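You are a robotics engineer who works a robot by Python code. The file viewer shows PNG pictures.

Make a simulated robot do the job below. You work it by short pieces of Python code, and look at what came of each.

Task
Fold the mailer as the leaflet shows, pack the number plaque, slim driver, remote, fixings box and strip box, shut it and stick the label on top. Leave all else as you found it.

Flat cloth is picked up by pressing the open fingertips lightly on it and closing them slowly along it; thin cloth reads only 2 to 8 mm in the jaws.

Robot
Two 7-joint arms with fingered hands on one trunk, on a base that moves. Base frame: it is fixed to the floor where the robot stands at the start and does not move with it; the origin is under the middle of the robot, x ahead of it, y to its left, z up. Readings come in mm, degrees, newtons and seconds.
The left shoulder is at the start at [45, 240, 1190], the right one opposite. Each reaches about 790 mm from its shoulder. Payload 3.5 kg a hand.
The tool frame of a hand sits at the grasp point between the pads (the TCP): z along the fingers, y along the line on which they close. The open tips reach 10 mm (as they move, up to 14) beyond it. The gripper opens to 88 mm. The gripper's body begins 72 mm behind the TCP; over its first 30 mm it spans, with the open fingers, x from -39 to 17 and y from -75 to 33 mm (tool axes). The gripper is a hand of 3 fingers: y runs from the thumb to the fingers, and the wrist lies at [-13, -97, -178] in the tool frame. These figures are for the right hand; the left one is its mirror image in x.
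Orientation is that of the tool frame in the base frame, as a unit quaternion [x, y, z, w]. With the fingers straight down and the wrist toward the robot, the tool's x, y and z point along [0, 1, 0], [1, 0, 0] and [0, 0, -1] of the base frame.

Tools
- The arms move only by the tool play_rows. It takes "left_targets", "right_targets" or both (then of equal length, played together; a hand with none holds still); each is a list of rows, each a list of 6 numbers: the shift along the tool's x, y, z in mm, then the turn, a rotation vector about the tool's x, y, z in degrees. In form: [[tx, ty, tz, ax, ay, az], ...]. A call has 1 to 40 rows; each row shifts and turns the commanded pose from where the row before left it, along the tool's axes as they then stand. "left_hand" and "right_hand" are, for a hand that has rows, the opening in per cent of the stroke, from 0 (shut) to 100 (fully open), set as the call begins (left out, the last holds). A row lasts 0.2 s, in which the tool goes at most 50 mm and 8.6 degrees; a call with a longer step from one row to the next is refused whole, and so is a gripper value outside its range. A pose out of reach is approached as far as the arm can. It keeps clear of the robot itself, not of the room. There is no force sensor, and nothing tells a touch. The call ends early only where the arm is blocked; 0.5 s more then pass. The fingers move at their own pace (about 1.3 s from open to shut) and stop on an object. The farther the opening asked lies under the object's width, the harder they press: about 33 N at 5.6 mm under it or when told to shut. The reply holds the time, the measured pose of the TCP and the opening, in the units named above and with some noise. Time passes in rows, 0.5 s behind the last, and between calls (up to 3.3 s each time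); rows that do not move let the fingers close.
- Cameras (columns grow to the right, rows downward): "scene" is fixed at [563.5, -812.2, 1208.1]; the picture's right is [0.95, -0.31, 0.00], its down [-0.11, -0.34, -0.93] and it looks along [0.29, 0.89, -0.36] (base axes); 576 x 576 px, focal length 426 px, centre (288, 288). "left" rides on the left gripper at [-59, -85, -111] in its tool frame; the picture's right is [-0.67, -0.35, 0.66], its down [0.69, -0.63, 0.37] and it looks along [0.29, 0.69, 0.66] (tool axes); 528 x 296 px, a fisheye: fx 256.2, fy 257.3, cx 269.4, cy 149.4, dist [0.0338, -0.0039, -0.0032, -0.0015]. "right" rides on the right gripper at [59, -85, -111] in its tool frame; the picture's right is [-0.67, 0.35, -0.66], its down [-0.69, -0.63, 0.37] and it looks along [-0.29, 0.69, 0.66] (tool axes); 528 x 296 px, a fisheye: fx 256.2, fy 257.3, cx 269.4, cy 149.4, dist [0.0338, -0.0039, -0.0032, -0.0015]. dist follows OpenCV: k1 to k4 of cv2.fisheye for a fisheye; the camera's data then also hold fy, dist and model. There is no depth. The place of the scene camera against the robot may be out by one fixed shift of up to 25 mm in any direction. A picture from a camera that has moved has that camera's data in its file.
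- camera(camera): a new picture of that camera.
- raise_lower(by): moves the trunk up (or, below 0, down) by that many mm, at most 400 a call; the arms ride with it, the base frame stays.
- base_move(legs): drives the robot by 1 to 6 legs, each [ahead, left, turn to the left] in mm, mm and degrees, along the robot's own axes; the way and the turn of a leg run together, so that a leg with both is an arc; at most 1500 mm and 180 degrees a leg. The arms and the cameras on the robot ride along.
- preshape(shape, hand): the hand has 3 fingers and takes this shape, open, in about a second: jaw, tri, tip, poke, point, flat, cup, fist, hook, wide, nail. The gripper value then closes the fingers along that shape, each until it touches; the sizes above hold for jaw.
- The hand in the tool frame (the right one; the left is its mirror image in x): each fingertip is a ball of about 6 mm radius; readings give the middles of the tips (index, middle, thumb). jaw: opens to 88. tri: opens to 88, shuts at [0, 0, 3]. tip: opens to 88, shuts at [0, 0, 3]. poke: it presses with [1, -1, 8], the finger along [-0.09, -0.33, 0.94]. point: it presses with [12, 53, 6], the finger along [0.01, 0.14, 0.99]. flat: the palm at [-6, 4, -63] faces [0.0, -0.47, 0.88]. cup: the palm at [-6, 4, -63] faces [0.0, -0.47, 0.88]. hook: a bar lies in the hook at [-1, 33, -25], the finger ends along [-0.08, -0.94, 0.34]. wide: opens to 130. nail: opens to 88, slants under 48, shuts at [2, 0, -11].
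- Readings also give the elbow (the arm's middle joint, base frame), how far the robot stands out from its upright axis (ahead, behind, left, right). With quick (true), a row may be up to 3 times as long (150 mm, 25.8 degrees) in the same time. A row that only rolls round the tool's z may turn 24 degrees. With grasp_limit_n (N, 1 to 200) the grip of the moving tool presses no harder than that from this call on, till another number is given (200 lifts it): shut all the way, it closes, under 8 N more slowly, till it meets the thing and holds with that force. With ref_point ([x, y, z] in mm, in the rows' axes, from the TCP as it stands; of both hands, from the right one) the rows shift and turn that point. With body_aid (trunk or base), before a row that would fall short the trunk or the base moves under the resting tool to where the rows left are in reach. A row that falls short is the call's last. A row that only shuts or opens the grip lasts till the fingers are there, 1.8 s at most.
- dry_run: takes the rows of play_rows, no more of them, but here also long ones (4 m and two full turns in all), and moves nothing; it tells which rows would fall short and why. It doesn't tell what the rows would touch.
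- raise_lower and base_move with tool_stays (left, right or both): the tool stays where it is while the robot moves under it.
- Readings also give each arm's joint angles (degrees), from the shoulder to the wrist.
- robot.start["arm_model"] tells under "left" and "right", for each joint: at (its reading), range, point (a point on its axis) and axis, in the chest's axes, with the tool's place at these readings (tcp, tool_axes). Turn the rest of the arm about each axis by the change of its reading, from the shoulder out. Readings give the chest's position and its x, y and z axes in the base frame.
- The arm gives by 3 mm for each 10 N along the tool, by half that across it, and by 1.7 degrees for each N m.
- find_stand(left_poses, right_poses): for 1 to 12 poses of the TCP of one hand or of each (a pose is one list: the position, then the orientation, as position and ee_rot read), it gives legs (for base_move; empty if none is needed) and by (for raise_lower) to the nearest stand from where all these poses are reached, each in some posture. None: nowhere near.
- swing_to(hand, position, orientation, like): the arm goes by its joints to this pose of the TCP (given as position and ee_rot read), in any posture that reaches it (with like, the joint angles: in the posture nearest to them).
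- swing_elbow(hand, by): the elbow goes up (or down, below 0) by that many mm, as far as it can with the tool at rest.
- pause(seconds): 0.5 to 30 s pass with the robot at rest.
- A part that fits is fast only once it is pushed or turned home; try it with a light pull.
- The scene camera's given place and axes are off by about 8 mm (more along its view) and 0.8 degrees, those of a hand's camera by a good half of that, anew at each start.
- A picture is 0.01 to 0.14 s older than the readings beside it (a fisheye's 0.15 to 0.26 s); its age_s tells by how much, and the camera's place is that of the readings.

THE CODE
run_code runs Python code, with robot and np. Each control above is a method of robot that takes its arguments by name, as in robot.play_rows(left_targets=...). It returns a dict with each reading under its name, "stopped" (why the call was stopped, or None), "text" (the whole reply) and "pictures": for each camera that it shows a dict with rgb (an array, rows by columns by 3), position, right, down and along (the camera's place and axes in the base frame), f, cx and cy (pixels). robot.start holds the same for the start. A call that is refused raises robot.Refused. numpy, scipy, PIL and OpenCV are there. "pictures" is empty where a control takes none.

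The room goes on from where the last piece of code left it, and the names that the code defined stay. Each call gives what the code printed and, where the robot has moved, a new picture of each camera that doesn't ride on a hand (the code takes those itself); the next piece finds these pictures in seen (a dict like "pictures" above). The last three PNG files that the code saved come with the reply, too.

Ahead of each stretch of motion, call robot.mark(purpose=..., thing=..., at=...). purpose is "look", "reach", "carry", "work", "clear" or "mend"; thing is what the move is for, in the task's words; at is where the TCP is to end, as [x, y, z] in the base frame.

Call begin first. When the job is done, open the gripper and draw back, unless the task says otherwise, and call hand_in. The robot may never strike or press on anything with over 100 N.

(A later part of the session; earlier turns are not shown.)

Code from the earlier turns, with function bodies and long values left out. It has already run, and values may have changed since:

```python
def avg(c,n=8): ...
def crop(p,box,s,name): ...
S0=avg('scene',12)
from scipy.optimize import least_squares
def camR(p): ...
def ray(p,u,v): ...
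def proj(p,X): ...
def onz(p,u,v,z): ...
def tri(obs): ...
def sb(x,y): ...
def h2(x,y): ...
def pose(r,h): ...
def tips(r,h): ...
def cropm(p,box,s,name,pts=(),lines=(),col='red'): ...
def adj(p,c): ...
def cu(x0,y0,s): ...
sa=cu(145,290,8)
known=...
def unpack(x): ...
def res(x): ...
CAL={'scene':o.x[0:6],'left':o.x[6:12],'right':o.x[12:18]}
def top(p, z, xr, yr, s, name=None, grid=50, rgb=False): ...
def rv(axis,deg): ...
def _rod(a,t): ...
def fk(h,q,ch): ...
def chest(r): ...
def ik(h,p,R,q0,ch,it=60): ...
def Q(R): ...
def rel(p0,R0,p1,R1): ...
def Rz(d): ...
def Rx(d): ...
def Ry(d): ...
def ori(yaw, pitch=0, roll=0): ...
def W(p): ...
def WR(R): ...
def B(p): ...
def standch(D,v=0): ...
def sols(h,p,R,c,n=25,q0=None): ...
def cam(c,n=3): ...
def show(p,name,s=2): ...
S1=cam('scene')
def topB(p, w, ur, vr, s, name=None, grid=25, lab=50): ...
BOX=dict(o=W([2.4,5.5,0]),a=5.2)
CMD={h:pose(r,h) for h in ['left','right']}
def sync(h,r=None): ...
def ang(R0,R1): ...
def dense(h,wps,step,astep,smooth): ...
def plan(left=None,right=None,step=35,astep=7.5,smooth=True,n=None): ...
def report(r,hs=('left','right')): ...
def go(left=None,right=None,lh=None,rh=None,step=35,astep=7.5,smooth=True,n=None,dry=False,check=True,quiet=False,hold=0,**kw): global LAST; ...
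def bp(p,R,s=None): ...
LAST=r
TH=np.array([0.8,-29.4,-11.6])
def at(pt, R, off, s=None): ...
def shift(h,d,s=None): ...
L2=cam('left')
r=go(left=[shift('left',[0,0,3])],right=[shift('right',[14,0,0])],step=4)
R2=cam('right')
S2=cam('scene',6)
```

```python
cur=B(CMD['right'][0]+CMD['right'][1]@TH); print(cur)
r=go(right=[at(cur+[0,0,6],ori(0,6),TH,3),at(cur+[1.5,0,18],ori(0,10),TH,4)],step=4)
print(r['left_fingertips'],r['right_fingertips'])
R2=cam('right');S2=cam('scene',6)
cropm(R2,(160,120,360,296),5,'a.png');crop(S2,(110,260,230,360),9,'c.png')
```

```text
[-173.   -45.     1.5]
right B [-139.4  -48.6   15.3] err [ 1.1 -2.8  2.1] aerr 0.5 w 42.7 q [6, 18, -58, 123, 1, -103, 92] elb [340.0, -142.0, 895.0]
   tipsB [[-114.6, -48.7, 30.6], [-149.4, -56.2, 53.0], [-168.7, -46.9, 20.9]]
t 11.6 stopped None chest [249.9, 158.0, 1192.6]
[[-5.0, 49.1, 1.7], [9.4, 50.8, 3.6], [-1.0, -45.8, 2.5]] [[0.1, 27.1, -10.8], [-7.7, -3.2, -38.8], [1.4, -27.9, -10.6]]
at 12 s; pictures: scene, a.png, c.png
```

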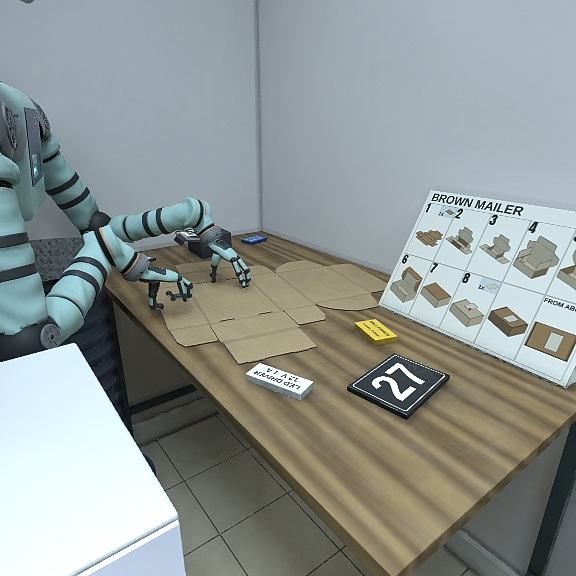

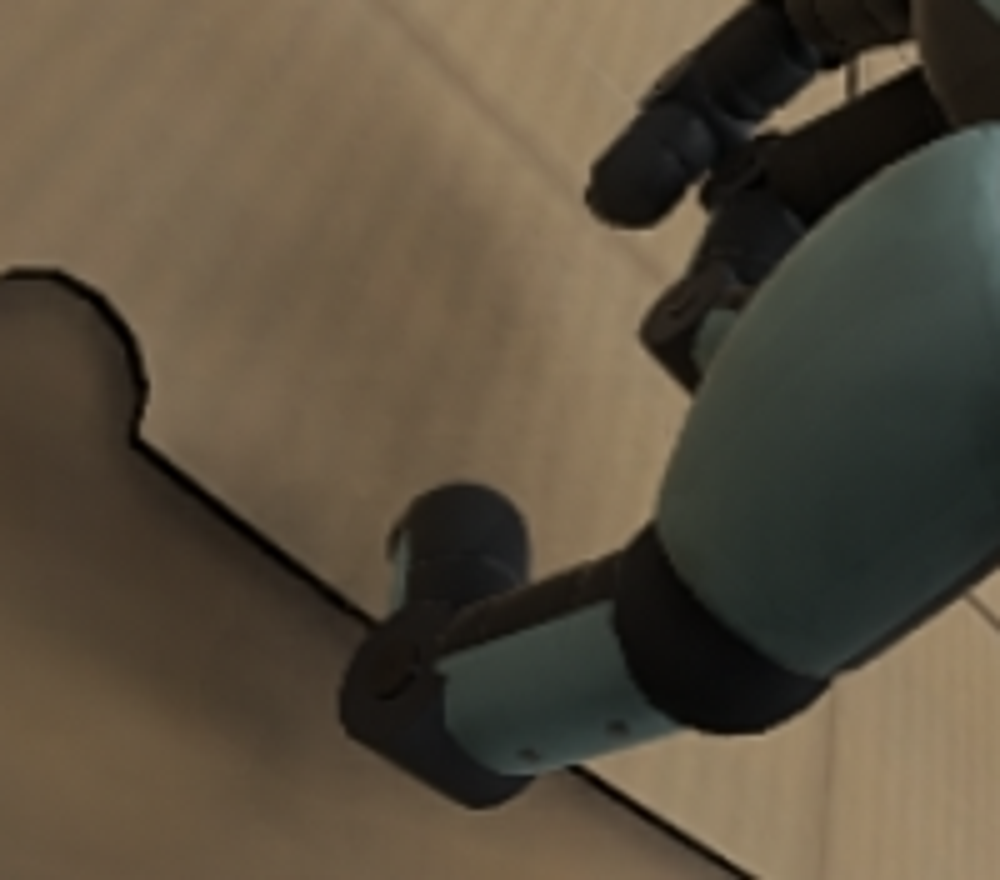

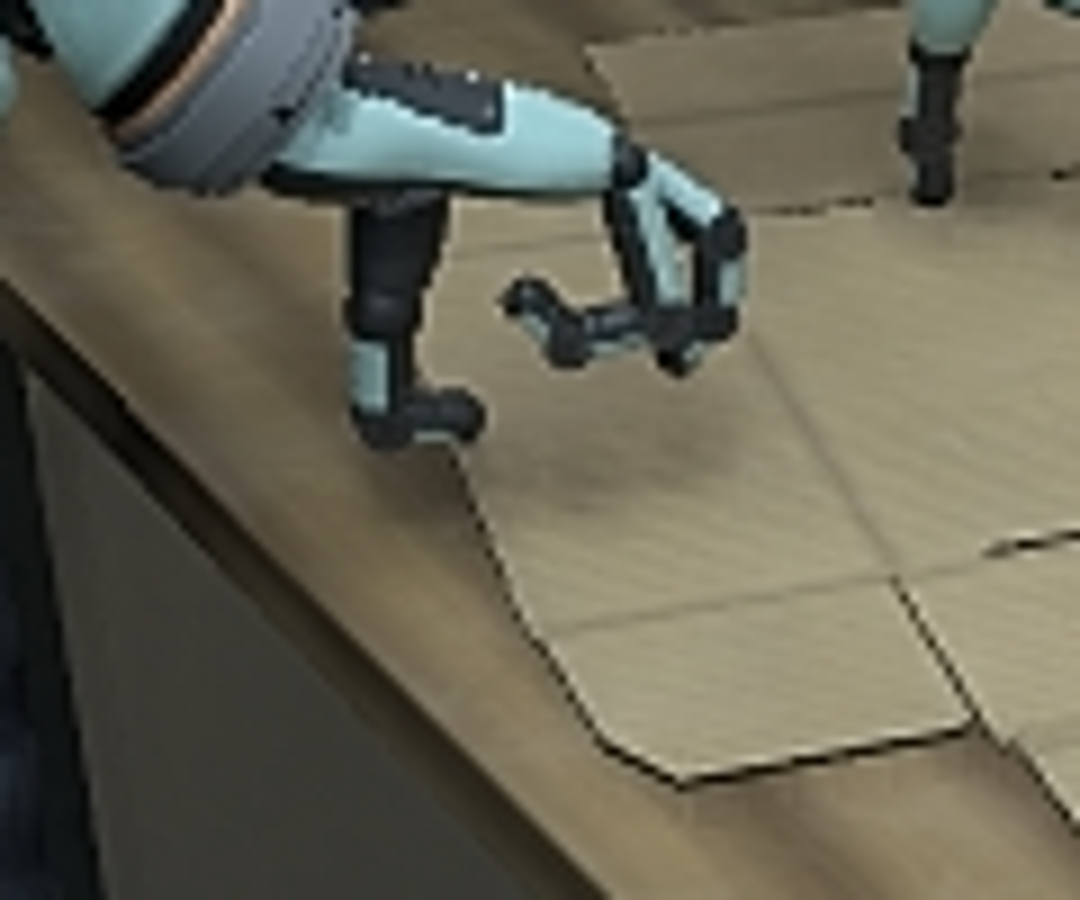

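```python
A_,B_=87.5,133.5
def T4(R=np.eye(3),t=(0,0,0)):
    M=np.eye(4);M[:3,:3]=R;M[:3,3]=t;return M
ANG=dict(F=0,FR=0,FL=0,K=0,KR=0,KL=0,LID=0,DR=0,DL=0,T=0,R1=0,R2=0,R3=0,L1=0,L2=0,L3=0)
def panels(g=None,box=None):
    g={**ANG,**(g or {})}; box=box or BOX
    M0=T4(Rz(box['a'])@box.get('tilt',np.eye(3)),box['o']); out={}
    def add(n,M,pl): out[n]=(M,np.array([(M@np.r_[x,y,0,1])[:3] for x,y in pl]))
    def child(M,x,y,yaw,a): return M@T4(Rz(yaw),(x,y,0))@T4(Ry(-a))   # child x runs away from its hinge
    rect=lambda l,w:[(0,-w),(l,-w),(l,w),(0,w)]
    add('base',M0,[(-A_,-B_),(A_,-B_),(A_,B_),(-A_,B_)])
    tab=lambda s:[(0,s*2),(82,s*2),(82,s*70),(57,s*82),(0,s*85)]
    F=child(M0,-A_,0,180,g['F']); add('F',F,[(0,-130),(88,-130),(88,-12),(76,0),(88,12),(88,130),(0,130)])
    add('FR',child(F,0,130,90,g['FR']),tab(-1)); add('FL',child(F,0,-130,-90,g['FL']),tab(1))
    K=child(M0,A_,0,0,g['K']); add('K',K,rect(87.5,130))
    add('KL',child(K,0,130,90,g['KL']),tab(-1)); add('KR',child(K,0,-130,-90,g['KR']),tab(1))
    Ld=child(K,87.5,0,0,g['LID']); add('LID',Ld,rect(167.5,122))
    du=lambda s:[(0,s*2),(18,s*5),(38,s*15),(55,s*32),(79,s*73),(79,s*134),(0,s*163)]
    add('DL',child(Ld,0,122,90,g['DL']),du(-1)); add('DR',child(Ld,0,-122,-90,g['DR']),du(1))
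    add('T',child(Ld,167.5,0,0,g['T']),[(0,-118),(66,-118),(78,-111),(81,-100),(81,100),(78,111),(66,118),(0,118)])
    for s,yaw,k in ((-1,-90,'R'),(1,90,'L')):
        O=child(M0,0,s*B_,yaw,g[k+'1']); add(k+'1',O,rect(88,88))
        Bq=child(O,88,0,0,g[k+'2']); add(k+'2',Bq,rect(8,84))
        add(k+'3',child(Bq,8,0,0,g[k+'3']),[(0,-84),(86,-82),(86,82),(0,84)])
    return out
def mlines(g=None,box=None,only=None):
    L=[]
    for n,(M,P_) in panels(g,box).items():
        if only and n not in only: continue
        for i in range(len(P_)): L.append((P_[i],P_[(i+1)%len(P_)]))
    return L
def over(p,box,s,name,g=None,b=None,only=None,pts=()): cropm(p,box,s,name,pts=pts,lines=mlines(g,b,only))
def fit(obs,free,g0=None,box0=None,prior=None):
    # obs: (picture, panel, vertex index or (x,y), u, v)
    g0={**ANG,**(g0 or {})}; box0=box0 or BOX
    def mk(x):
        d=dict(zip(free,x)); g={k:v+d.get(k,0) for k,v in g0.items()}
        b=dict(o=box0['o']+[d.get('x',0),d.get('y',0),d.get('z',0)],a=box0['a']+d.get('a',0))
        if 'tp' in d or 'tr' in d: b['tilt']=Ry(d.get('tp',0))@Rx(d.get('tr',0))
        return g,b
    def rs(x):
        g,b=mk(x); Pn=panels(g,b); o=[]
        for p,n,i,u,v in obs:
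            X_=Pn[n][1][i] if isinstance(i,int) else (Pn[n][0]@np.r_[i[0],i[1],0,1])[:3]
            o+=list(proj(p,X_)-[u,v])
        return np.r_[o,x*0.005]
    o=least_squares(rs,np.zeros(len(free))); g,b=mk(o.x)
    print('res',o.fun[:2*len(obs)].round(1).tolist()); print({k:round(g[k],1) for k in free if k in g},b['o'].round(1),round(b['a'],2),{k:round(v,1) for k,v in zip(free,o.x) if k in('tp','tr')})
    return g,b
S3=cam('scene',8)
over(S0c:=adj(S0,CAL['scene']),(135,240,405,375),5,'a.png')
over(S3,(135,240,405,375),5,'b.png')
print([B(onz(S3,*uv,780)).round() for uv in [(111,293),(130,311),(200,381),(395,573)]])
```

```text
[array([-272.,  139.,   -3.]), array([-234.,    3.,   -3.]), array([-144., -347.,   -3.]), array([ -36., -755.,   -3.])]
at 15 s; pictures: a.png, b.png
```

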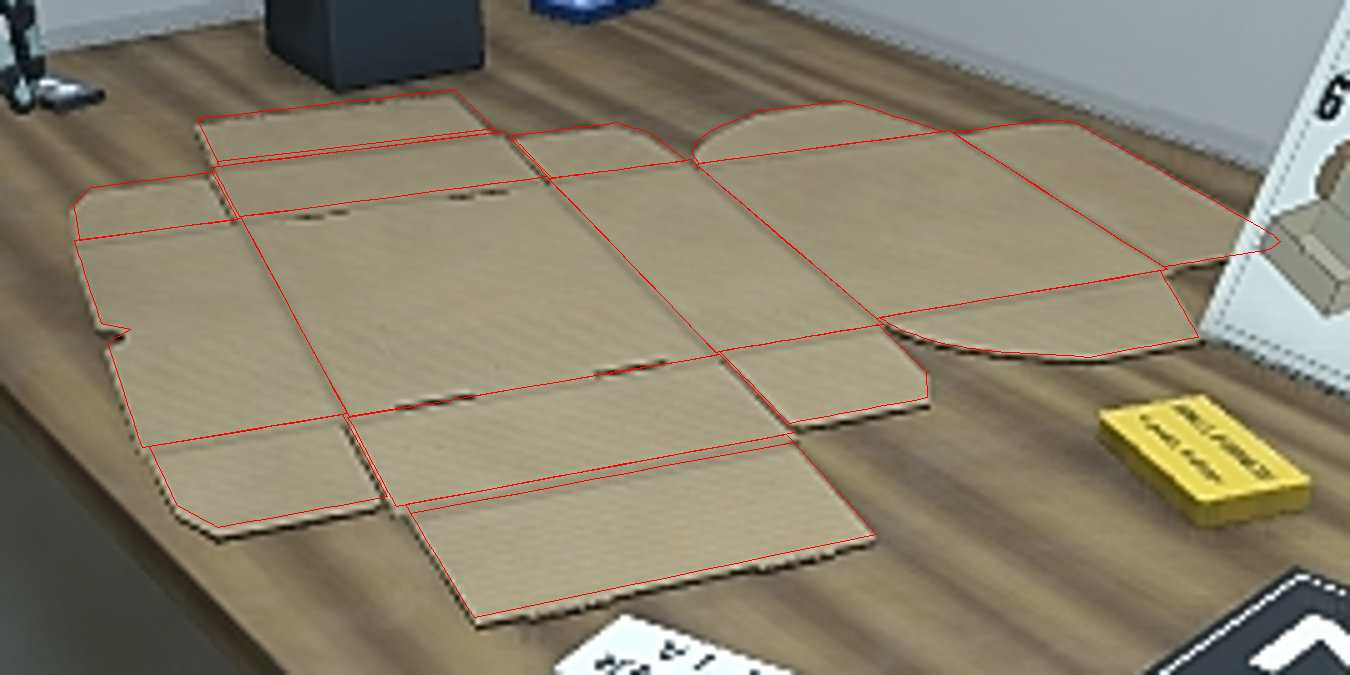

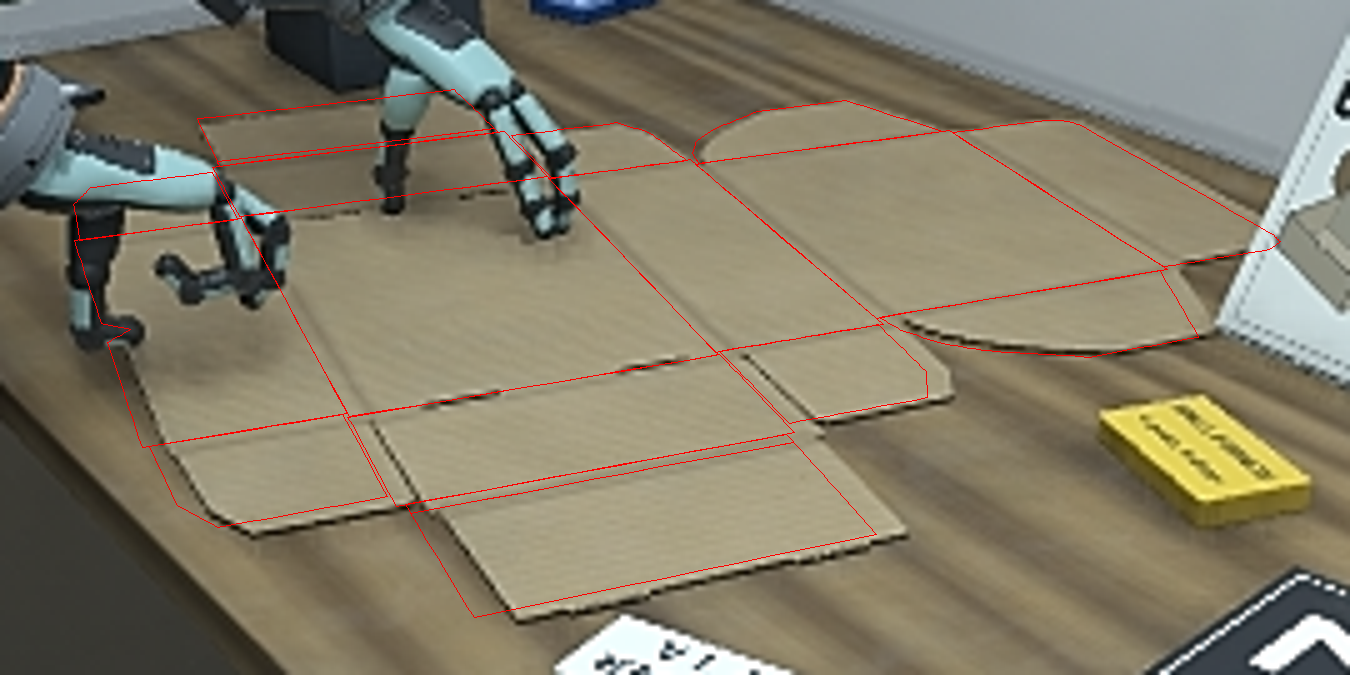

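```python
BOX['o'][2]=782.0
sb8=cu(135,215,8); s5=cu(130,215,5)
kp=[((-158,-212),sa(268,462)),((-89.5,-212),sa(530,407)),((-88,-132),sa(473,279)),((-173,-130),sa(155,332)),((-82,-315.5),sa(682,602)),((82,-315.5),sa(1320,461)),
((88,-132),sa(1075,176)),((90,-212),sa(1195,288)),((157,-212),sa(1406,247)),((-63.5,-127.5),sa(555,253)),((-28,-127.5),sa(680,234)),((28,-127.5),sa(873,199)),((63.5,-127.5),sa(987,180)),((176,-122),sa(1338,122)),
((-82,315.5),sb8(312,402)),((82,315.5),sb8(722,354)),((-88,132),sb8(377,556)),((88,132),sb8(876,492)),((176,124),sb8(1112,465)),((-173,130),sb8(122,598)),((341,-122),s5(1193,399)),((341,122),s5(985,260))]
kn=[(W([x,y,0]),uv,0.6) for (x,y),uv in kp]+[(Xk,uv,1.5) for k,Xk,uv,s in known if k=='S']
def rs(c):
    q=adj(S0,c); return np.r_[np.concatenate([(proj(q,X_)-uv)/s for X_,uv,s in kn]),c[:3]/15,c[3:]/0.6]
o=least_squares(rs,CAL['scene']); print(o.x.round(2),CAL['scene'].round(2),(o.fun*0.6).round(1))
CAL['scene']=o.x
S3=cam('scene',8); c5=cu(135,240,5)
g,b=fit([(S3,'R3',1,*c5(517,619)),(S3,'R3',2,*c5(906,533)),(S3,'KR',2,*c5(951,395)),(S3,'FR',2,*c5(253,533)),(S3,'L3',2,*c5(192,124)),(S3,'DR',0,*c5(905,319))],['x','y','a'])
over(S3,(135,240,405,375),5,'b.png',b=b)
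print(B(b['o']))
```

```text
[-2.709e+01  6.730e+00  2.016e+01  9.000e-02  2.000e-02  3.400e-01] [-25.81   4.55  14.44   0.33   0.05   0.46] [-0.4 -0.6  1.2 -0.1  0.3 -0.3 -0.  -0.6 -0.2 -0.2  1.   0.5 -0.3 -0.1
 -0.8 -0.2  0.3 -0.1  0.5  0.2  0.4 -0.  -0.1  0.4  0.2  0.3 -1.2 -0.6
  0.1 -0.1  0.5 -0.   0.7  0.4  0.3  0.2  0.4  0.6  0.2 -0.3  0.2  0.2
 -2.2  0.2 -1.1  0.5 -0.4  0.4 -0.5  0.3 -1.1  0.3  0.8  0.1  0.   0.3]
res [-0.2, 0.1, 1.2, -0.3, 0.2, 0.1, -0.5, 0.1, 0.9, 0.5, -1.5, -0.5]
{} [710.6 207.  782. ] 6.56 {}
[ 7.45151832 -0.10193176  0.        ]
at 17 s; pictures: b.png
```

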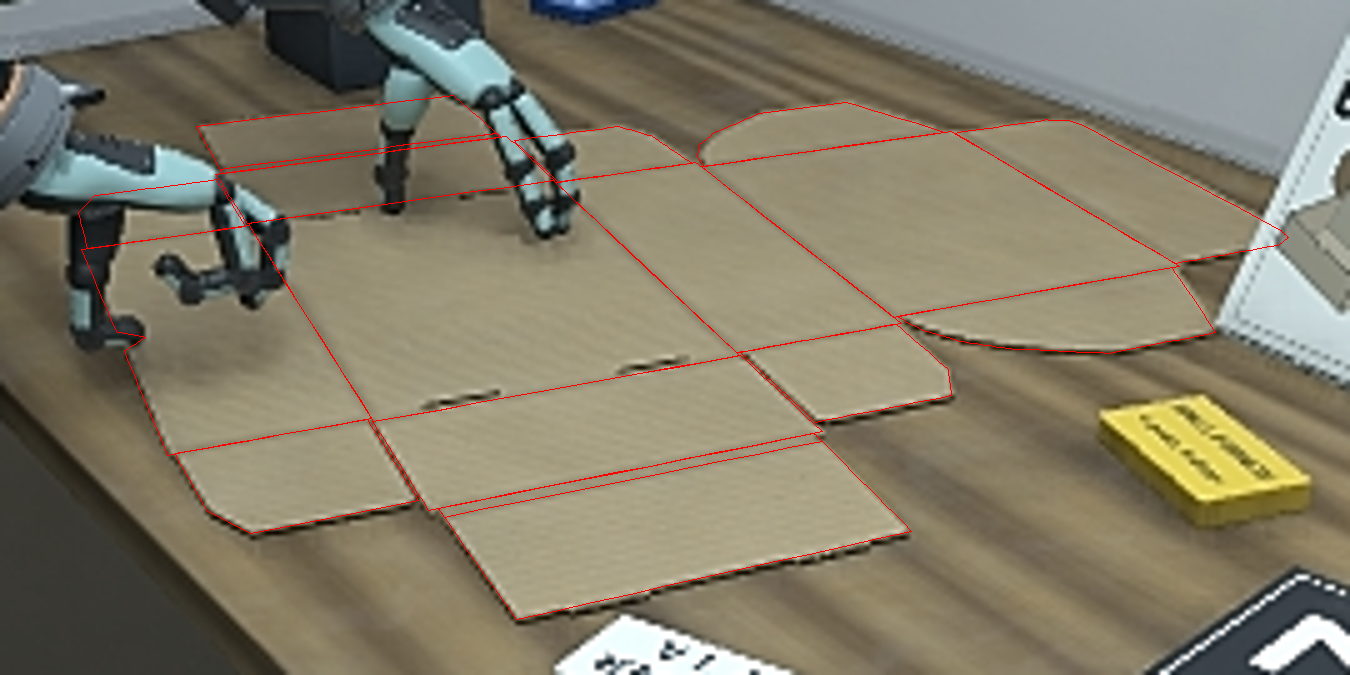

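```python
robot.mark(purpose='work',thing='mailer',at=(CMD['left'][0]+Rz(5.9)@[-68,0,0]).tolist())
b0=np.array(LAST['robot x, y, heading'])
r=robot.base_move(legs=[[-68,0,0]]); LAST=r
print(r['text'])
S3=cam('scene',8); L3=cam('left'); R3=cam('right')
b2=dict(o=b['o']+Rz(5.9)@[-68,0,0],a=b['a'])
over(S3,(90,240,360,385),5,'b.png',b=b2); over(L3,(0,0,528,296),2,'a.png',b=b2); over(R3,(0,0,528,296),2,'c.png',b=b2)
```

```text
clock: 19.0
left_position: [648.0, 280.7, 791.8]
left_ee_rot: [0.906, 0.423, 0.004, 0.008]
left_gripper_width: 79.2
left_shape: jaw
left_fingertips: [[-5.0, 49.1, 1.7], [6.8, 41.4, 2.8], [-0.3, -50.3, 1.5]]
left_joint angles: [24.2, 16.7, -23.8, 96.0, 54.8, -80.3, 9.4]
left_elbow: [324.7, 472.1, 920.1]
right_position: [499.5, 139.9, 798.4]
right_ee_rot: [0.673, 0.734, 0.065, 0.06]
right_gripper_width: 42.7
right_shape: nail
right_fingertips: [[0.1, 27.1, -10.8], [-7.7, -3.2, -38.8], [1.4, -27.9, -10.6]]
right_joint angles: [6.4, 17.5, -58.4, 123.1, 0.7, -103.4, 92.4]
right_elbow: [278.3, -147.2, 894.9]
trunk travel left (down, up): [-267.0, 187.0]
robot x, y, heading: [187.3, 156.0, 5.7]
stands out: [528.0, 265.0, 374.0, 375.0]
chest position: [181.9, 152.9, 1191.5]
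chest axes: [[0.9908, 0.0979, -0.093], [-0.0984, 0.9951, -0.0006], [0.0925, 0.0097, 0.9957]]
at 19 s; pictures: scene, b.png, a.png, c.png
```

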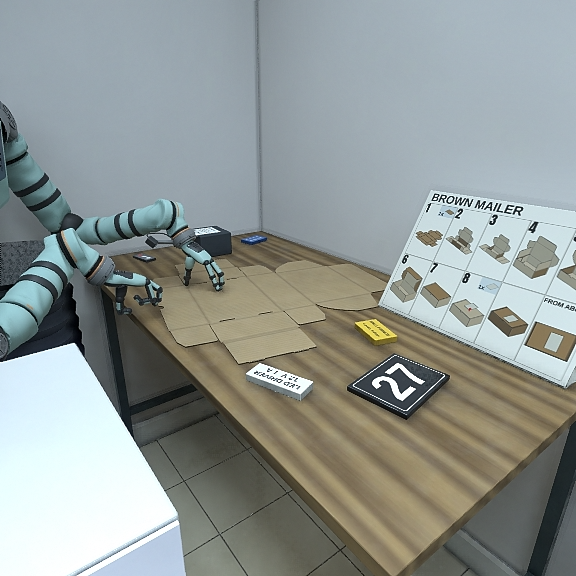

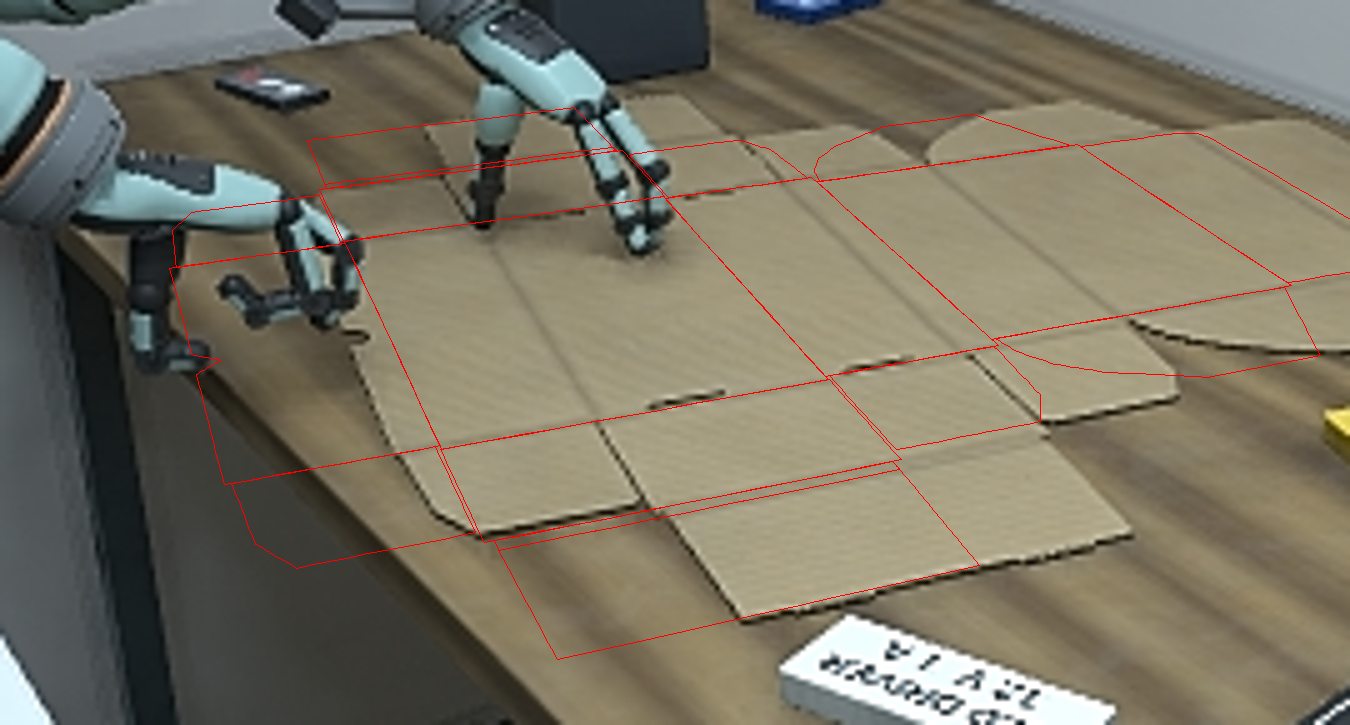

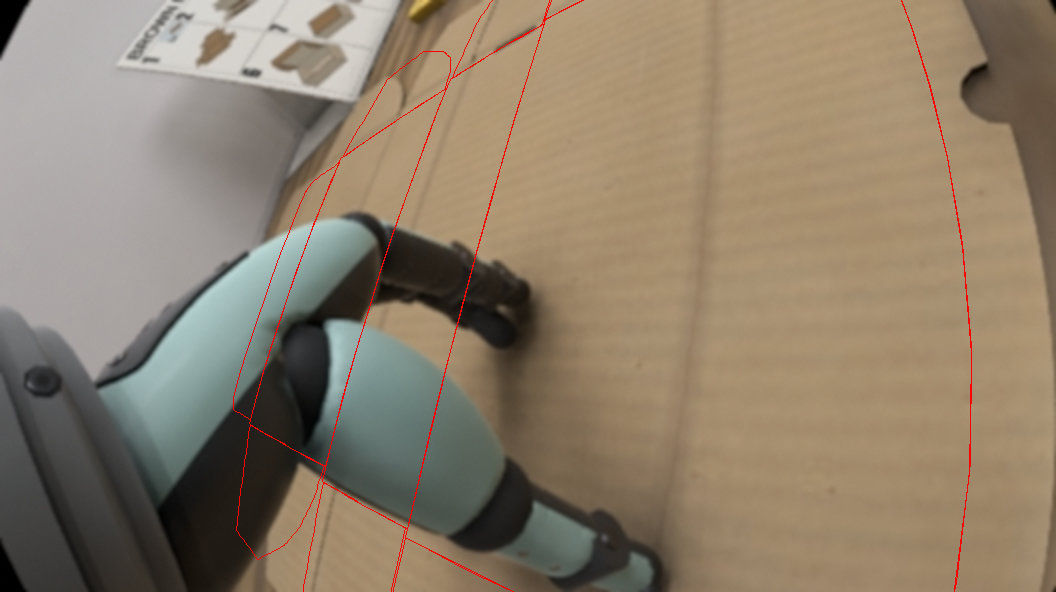

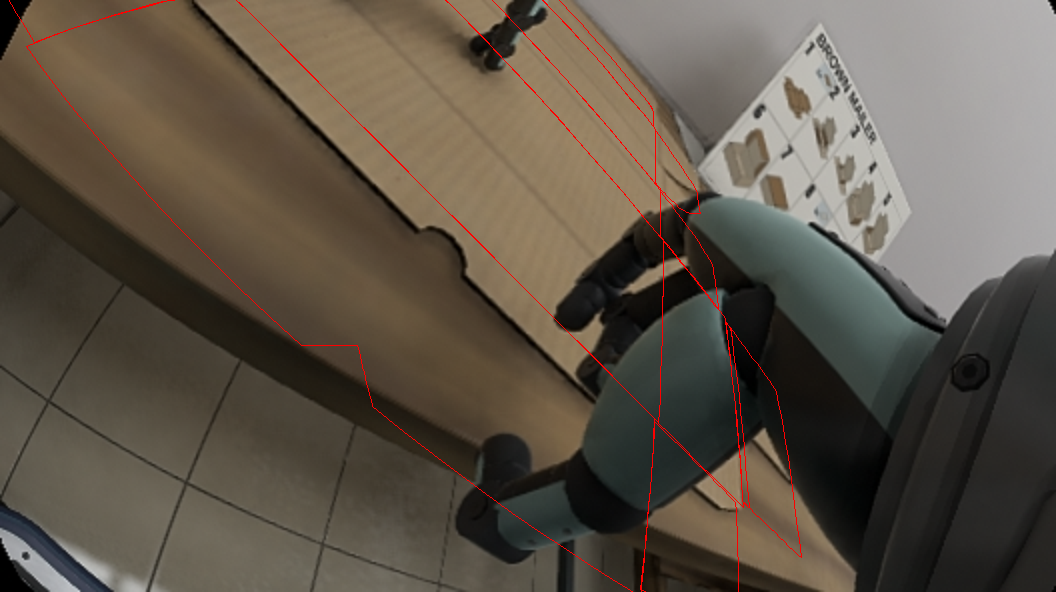

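```python
BOX=b
sync('left');sync('right')
CMD['left']=(CMD['left'][0]-[0,0,6],CMD['left'][1])
IX=np.array([0.1,27.1,-10.8]); LM=np.array([2,50,2.4])
robot.mark(purpose='mend',thing='mailer',at=W([60,-260,0]).tolist())
Rl_=ori(0,-10); Rr_=ori(0,-12)
r=go(left=[shift('left',[0,5,30],25),at([96,240,35],Rl_,LM),at([100,255,14],Rl_,LM,15)],
     right=[shift('right',[0,-10,20],25),at([90,-245,40],Rr_,IX),at([100,-260,14],Rr_,IX,15)],lh=100)
print(r['left_fingertips'],r['right_fingertips'])
S3=cam('scene',4); L3=cam('left'); R3=cam('right')
over(L3,(0,0,528,296),2,'a.png'); over(R3,(0,0,528,296),2,'c.png')
```

```text
left B [ 51.9 252.5  30.4] err [ 0.7 -0.5  5.4] aerr 0.2 w 83.1 q [36, 21, -9, 77, 46, -93, 43] elb [381.0, 498.0, 963.0]
   tipsB [[100.0, 247.5, 20.2], [100.7, 261.8, 18.2], [2.1, 252.3, 37.6]]
right B [  72.  -262.3    6.3] err [ 0.8 -2.2 -2.8] aerr 0.1 w 42.7 q [46, 29, -26, 61, 56, -78, 41] elb [484.0, -160.0, 1009.0]
   tipsB [[100.8, -262.3, 11.2], [77.0, -270.1, 44.9], [47.0, -260.9, 22.5]]
t 23.1 stopped None chest [187.5, 153.2, 1190.7]
[[-5.0, 49.1, 1.7], [9.3, 50.2, 3.6], [-0.3, -50.3, 1.5]] [[0.1, 27.1, -10.8], [-7.7, -3.2, -38.8], [1.4, -27.9, -10.6]]
at 23 s; pictures: scene, a.png, c.png
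```

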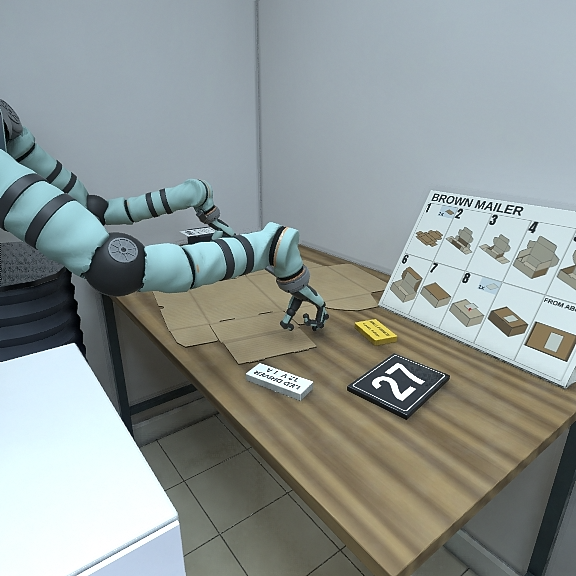

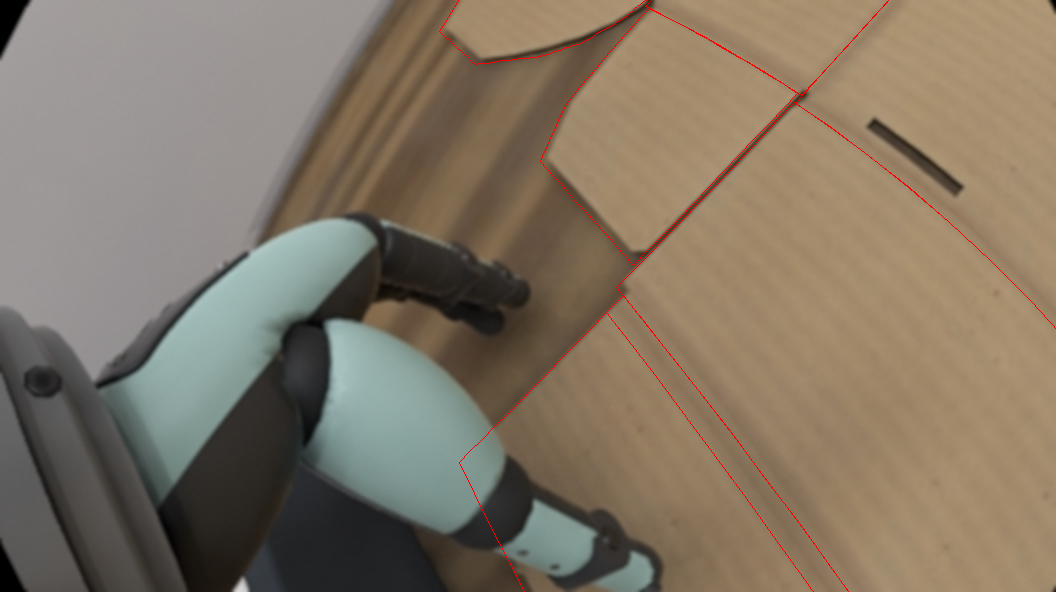

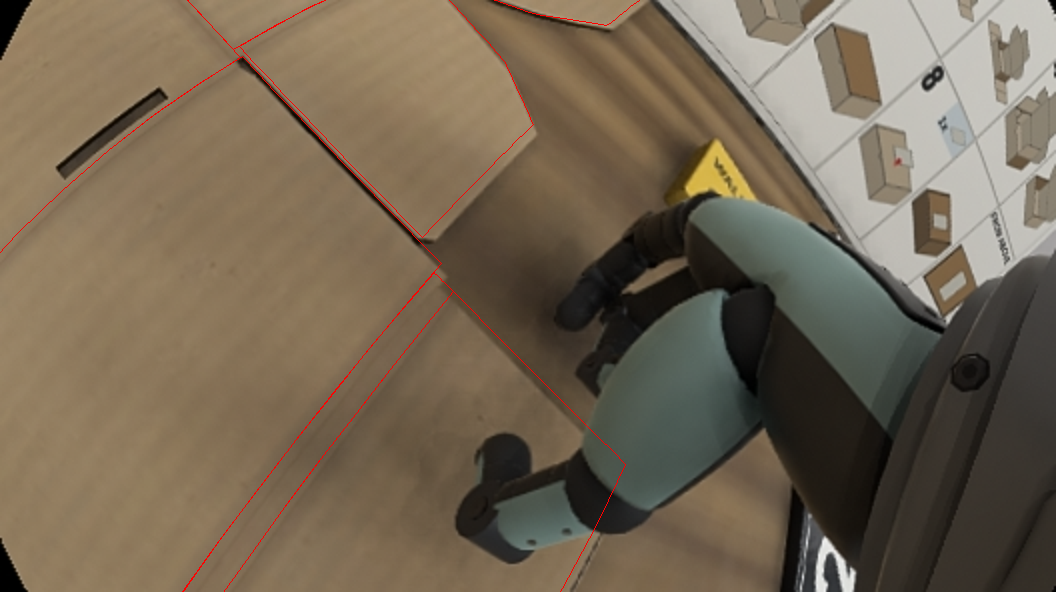

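```python
sync('left');sync('right')
robot.mark(purpose='work',thing='mailer',at=W([-10,-260,0]).tolist())
r=go(left=[shift('left',[-2,0,-15.5],8),shift('left',[-14,0,-15.5],8),shift('left',[-80,0,-15.5],16)],
     right=[shift('right',[-2,0,-7.5],4),shift('right',[-14,0,-7.5],8),shift('right',[-81,0,-7.5],16)],smooth=False)
print(r['left_fingertips'],r['right_fingertips'])
S3=cam('scene',4); L3=cam('left'); R3=cam('right')
b2=dict(o=W([-68,0,0]),a=BOX['a'])
over(S3,(90,240,360,385),5,'b.png',b=b2); over(L3,(0,0,528,296),2,'a.png',b=b2); over(R3,(0,0,528,296),2,'c.png',b=b2)
```

```text
left B [-27.2 253.4  15.6] err [0.9 0.8 0.7] aerr 0.4 w 82.8 q [22, 21, -8, 97, 46, -99, 48] elb [310.0, 503.0, 928.0]
   tipsB [[21.5, 248.1, 5.2], [19.9, 262.9, 4.2], [-77.0, 253.0, 22.6]]
right B [ -10.4 -261.3   -0.4] err [-1.4  1.   0.8] aerr 0.0 w 42.8 q [30, 34, -24, 87, 55, -87, 52] elb [420.0, -209.0, 971.0]
   tipsB [[18.4, -261.2, 4.5], [-5.4, -269.0, 38.2], [-35.5, -259.9, 15.8]]
t 25.2 stopped None chest [186.0, 152.4, 1191.3]
[[-5.3, 49.8, 2.1], [9.5, 48.4, 3.4], [-0.3, -50.3, 1.5]] [[0.1, 27.1, -10.8], [-7.7, -3.2, -38.8], [1.4, -27.9, -10.6]]
at 25 s; pictures: scene, b.png, a.png, c.png
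```

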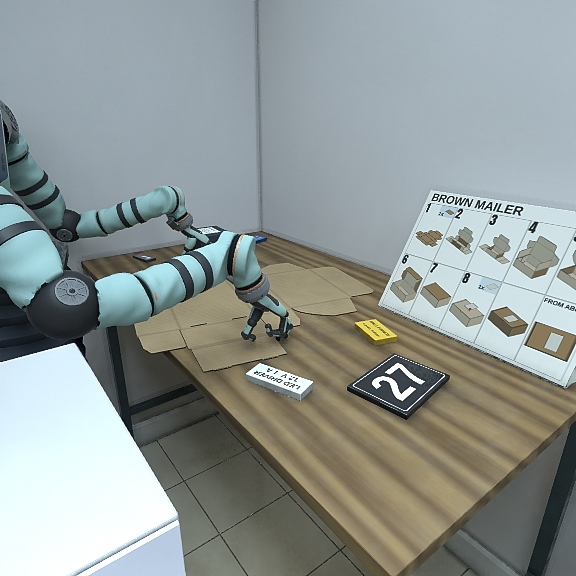

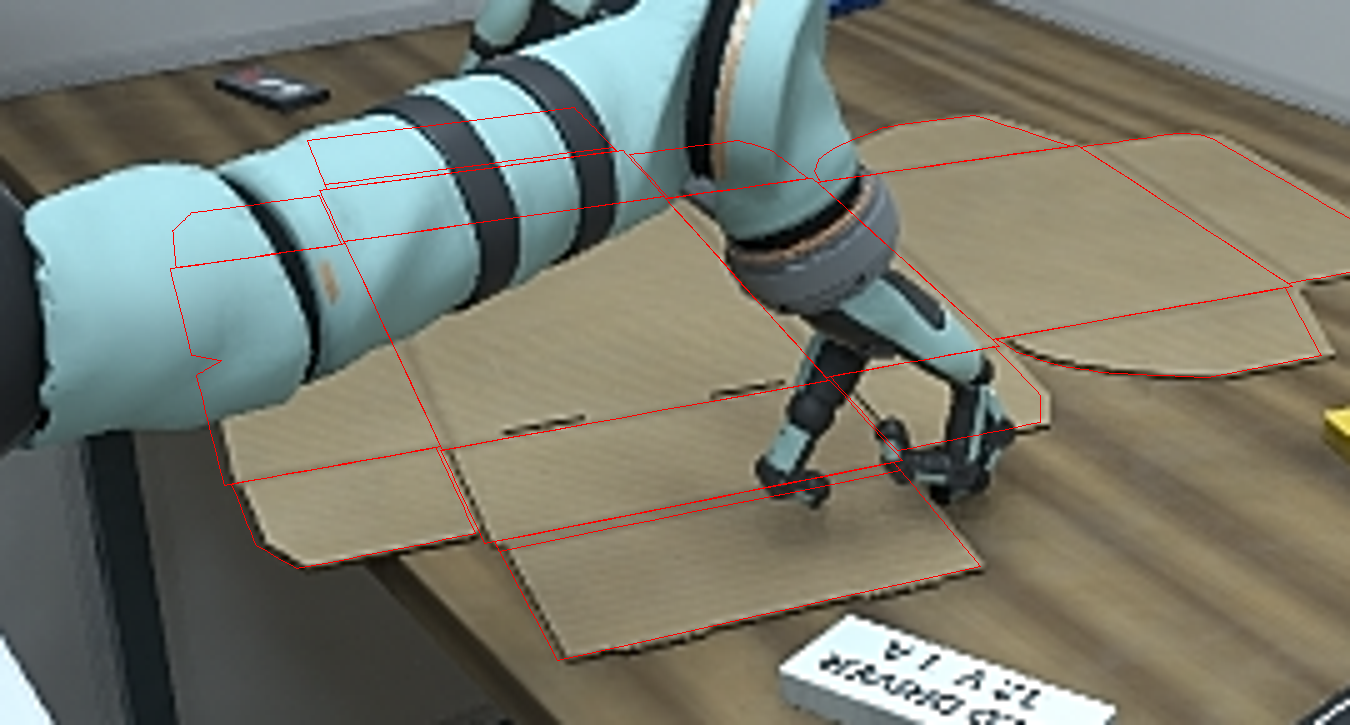

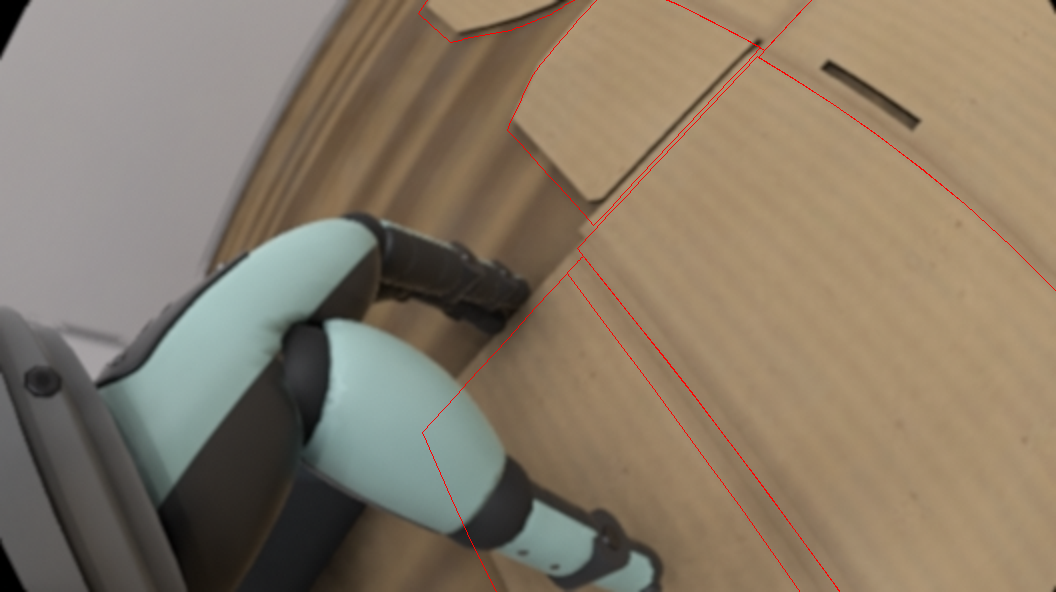

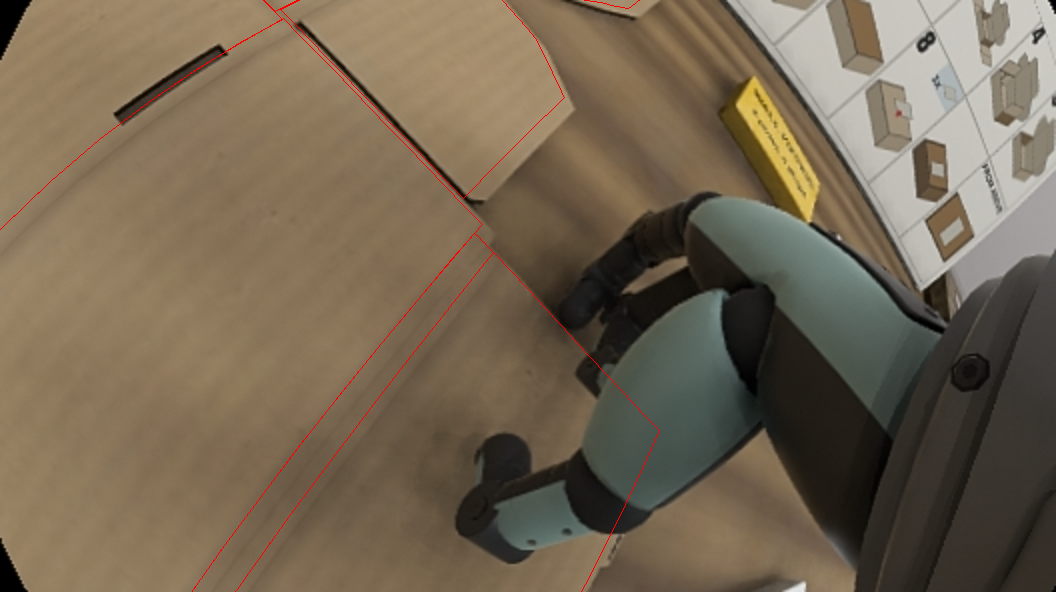

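```python
c5=cu(90,240,5); h2=cu(0,0,2)
g,b=fit([(S3,'R3',1,*c5(565,659)),(S3,'R3',2,*c5(984,566)),(S3,'KR',2,*c5(1049,423)),(S3,'FR',2,*c5(300,567)),
 (R3,'KR',2,*h2(573,109)),(R3,'base',(88,-131),*h2(300,21)),(L3,'base',(88,131),*h2(761,41)),(L3,'KL',2,*h2(512,120))],['x','y','a'])
BOX=b
TE=[onz(S3,*uv,779.5) for uv in [(130,311),(200,381)]]
e0,e1_=B(TE[0]),B(TE[1]); print(e0,e1_,[ (v,round(np.interp(v,[e1_[1],e0[1]],[e1_[0],e0[0]]))) for v in (-130,-100,-60)])
print('robot in B',B(list(LAST['robot x, y, heading'][:2])+[782]))
def predict(h,wps,q0=None):
    out,N=plan(**{h:wps}); q=np.array(LAST[h+'_joint angles'] if q0 is None else q0,float); c=chest(LAST); E=[]
    for p,R in zip(out[h][1],out[h][2]):
        q,e,P=ik(h,p,R,q,c); E.append(P[3])
    return q.round(),np.array(E).round(),round(e,1)
TH=np.array([1,-28.5,-11])
for yaw in (0,25,45):
  for pit in (24,):
    R_=ori(yaw,pit); w=[shift('right',[0,0,30]),at([-190,-105,30],R_,TH),at([-190,-105,-14],R_,TH),at([-170,-105,-14],R_,TH)]
    print(yaw,pit); go(right=w,dry=True); q,E,e=predict('right',w); print(q,E[-1],e)
```

```text
res [-0.0, 1.2, 1.0, 1.0, 0.2, 0.6, 0.8, 1.1, 1.2, -2.0, -3.0, -0.6, 0.9, -1.5, -0.6, -1.5]
{} [646.5 195.2 782. ] 6.31 {}
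[-174.688738     20.37080911   -2.5       ] [ -91.81166988 -334.13136739   -2.5       ] [(-130, -140), (-100, -147), (-60, -156)]
robot in B [-460.55581153   11.34806738    0.        ]
0 24
DRY 11 every row is in reach
right fingertips at the last pose, as now bent (base frame): [[540.0, 79.0, 793.0], [502.0, 67.0, 806.0], [489.0, 74.0, 770.0]]
[ -6.  27. -52. 120. -28. -71.  89.] [ 219. -204.  913.] 0.0
25 24
DRY 12 every row is in reach
right fingertips at the last pose, as now bent (base frame): [[534.0, 100.0, 792.0], [503.0, 73.0, 805.0], [489.0, 74.0, 770.0]]
[ -9.  32. -42. 122. -11. -40.  50.] [ 206. -230.  927.] 0.0
45 24
DRY 12 every row is in reach
right fingertips at the last pose, as now bent (base frame): [[522.0, 114.0, 792.0], [503.0, 78.0, 805.0], [489.0, 74.0, 770.0]]
[ -3.  40. -42. 120.  22. -28.  15.] [ 246. -262.  945.] 0.0
at 25 s; pictures: scene
```

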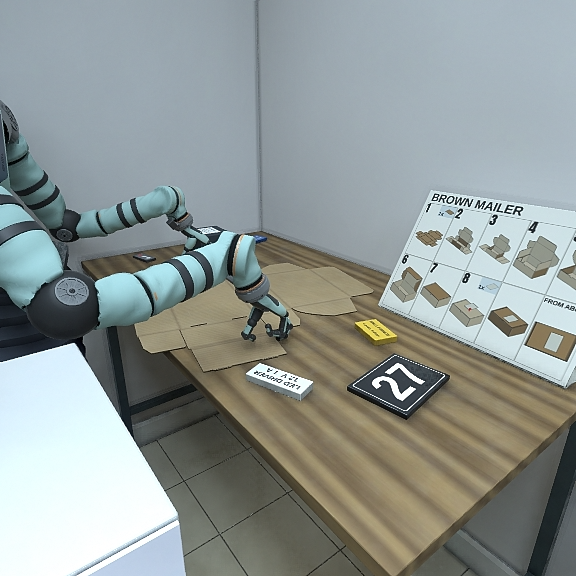

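```python
for uv in [(71.7,276.7),(0,285),(35,240)]:
    print([onz(S1,*uv,z).round().tolist() for z in (820,860,900,940)])
crop(S1,(0,220,150,400),5,'a.png')
go(right=[shift('right',[0,0,30]),at([-230,-20,0],ori(0,24),TH),at([-280,-20,-14],ori(0,24),TH)],dry=True)
```

```text
[[328.0, 361.0, 820.0], [351.0, 239.0, 860.0], [374.0, 117.0, 900.0], [396.0, -4.0, 940.0]]
[[171.0, 346.0, 820.0], [210.0, 226.0, 860.0], [249.0, 106.0, 900.0], [289.0, -15.0, 940.0]]
[[160.0, 789.0, 820.0], [200.0, 622.0, 860.0], [241.0, 455.0, 900.0], [281.0, 288.0, 940.0]]
DRY 13 right hand would fall short: row 12, 13 (row 12: the arm would meet the robot's body; short by 4.0 mm and 0.0 degrees; no clear posture reaches the last pose from here; it does with the base -71.0 mm ahead and 71.0 to the left; it does with the tool turned by [-2.0, 15.0, 0.0] degrees about the base axes; with body_aid the robot looks for a place from which the rows are in reach)
right fingertips at the last pose, as now bent (base frame): [[422.0, 151.0, 792.0], [383.0, 140.0, 805.0], [371.0, 147.0, 770.0]]
at 25 s; pictures: scene, a.png
```

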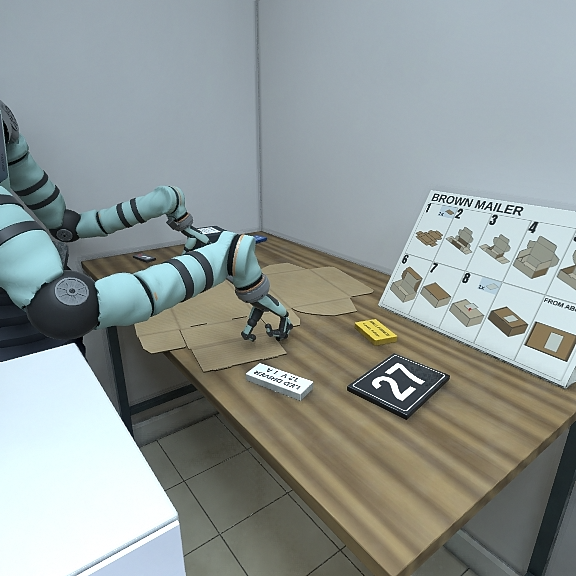

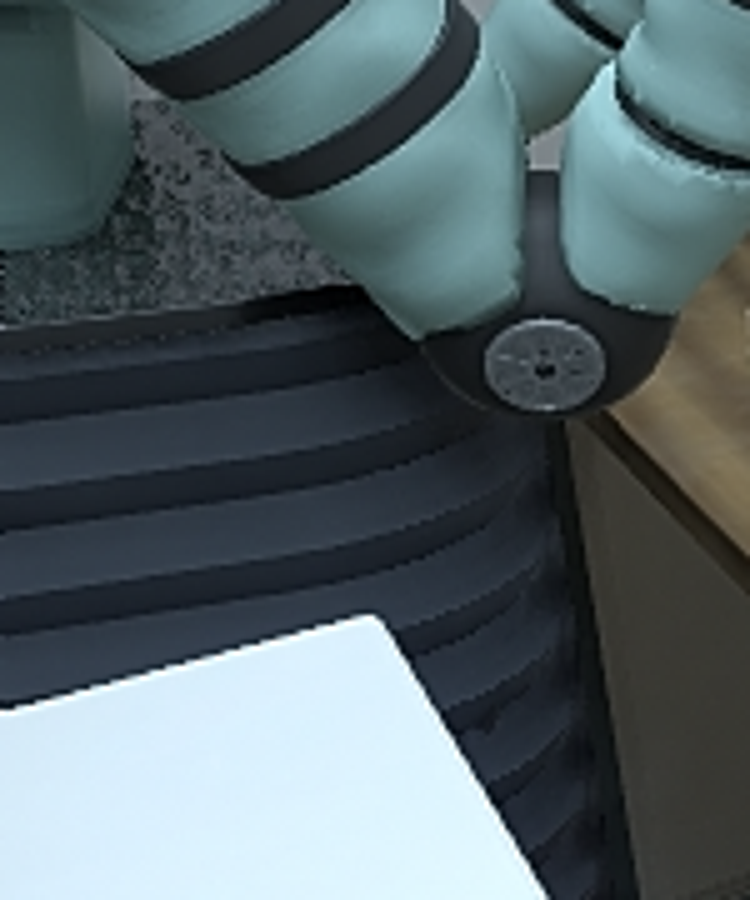

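```python
RH=ori(40,24)
robot.mark(purpose='reach',thing='mailer front wall',at=at([-188,-108,-13],RH,TH)[0].tolist())
r=go(left=[shift('left',[5,0,25],20),bp([35,110,45],ori(-40)),bp([35,60,20],ori(-55),20),bp([35,60,4],ori(-55),8)],
     right=[shift('right',[6,0,25],20),at([-150,-140,55],ori(25,15),TH),at([-188,-110,25],RH,TH,25),at([-188,-108,-13],RH,TH,14)])
print(r['left_fingertips'],r['right_fingertips'])
S3=cam('scene',4); R3=cam('right')
over(S3,(50,240,250,385),6,'b.png',pts=tips(r,'right')); over(R3,(100,60,400,296),3,'c.png')
```

```text
STOPPED clock: 26.8
left_position: [664.7, 405.7, 827.5]
left_ee_rot: [0.772, 0.634, -0.036, -0.035]
left_gripper_width: 83.3
left_shape: jaw
left_fingertips: [[-5.3, 49.8, 2.1], [10.0, 49.3, 2.7], [-0.2, -50.9, 0.8]]
left_joint angles: [24.4, 22.3, -11.5, 99.9, 54.1, -96.8, 35.3]
left_elbow: [324.2, 506.3, 929.7]
right_position: [672.9, -17.9, 826.6]
right_ee_rot: [0.596, 0.803, 0.007, -0.008]
right_gripper_width: 42.8
right_shape: nail
right_fingertips: [[0.1, 27.1, -10.8], [-7.7, -3.2, -38.8], [1.4, -27.9, -10.6]]
right_joint angles: [18.7, 38.4, -23.3, 111.6, 50.1, -83.0, 51.7]
right_elbow: [362.1, -243.0, 957.7]
left joints allow a turn about the tool's z of: [140.0, -90.0]
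right joints allow a turn about the tool's z of: [90.0, -270.0]
trunk travel left (down, up): [-267.0, 187.0]
robot x, y, heading: [187.5, 156.0, 5.7]
stands out: [573.0, 265.0, 406.0, 488.0]
chest position: [184.1, 154.1, 1191.6]
chest axes: [[0.9905, 0.0975, -0.0965], [-0.098, 0.9952, -0.0003], [0.096, 0.0098, 0.9953]]
stopped in row 6 (right hand): the arm was blocked; the commanded pose is now the measured one
left B [ 41.2 207.2  45.5] err [  6.2 147.2  41.5] aerr 37.9 w 83.3 q [24, 22, -12, 100, 54, -97, 35] elb [324.0, 506.0, 930.0]
   tipsB [[86.7, 187.2, 38.5], [90.7, 202.0, 37.8], [-7.2, 222.3, 49.8]]
right B [   2.8 -214.8   44.6] err [ 166.8 -125.6   56.1] aerr 37.6 w 42.8 q [19, 38, -23, 112, 50, -83, 52] elb [362.0, -243.0, 958.0]
   tipsB [[29.4, -209.9, 55.4], [1.1, -223.7, 83.2], [-24.9, -218.7, 55.2]]
t 26.8 stopped stopped in row 6 (right hand): the arm was blocked; the commanded pose is now the measured one chest [184.1, 154.1, 1191.6]
Traceback (most recent call last):
  File "code26", line 4, in <module>
    r=go(left=[shift('left',[5,0,25],20),bp([35,110,45],ori(-40)),bp([35,60,20],ori(-55),20),bp([35,60,4],ori(-55),8)],
  File "code13", line 58, in go
    raise RuntimeError('stopped')
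RuntimeError: stopped
at 27 s; pictures: scene
```

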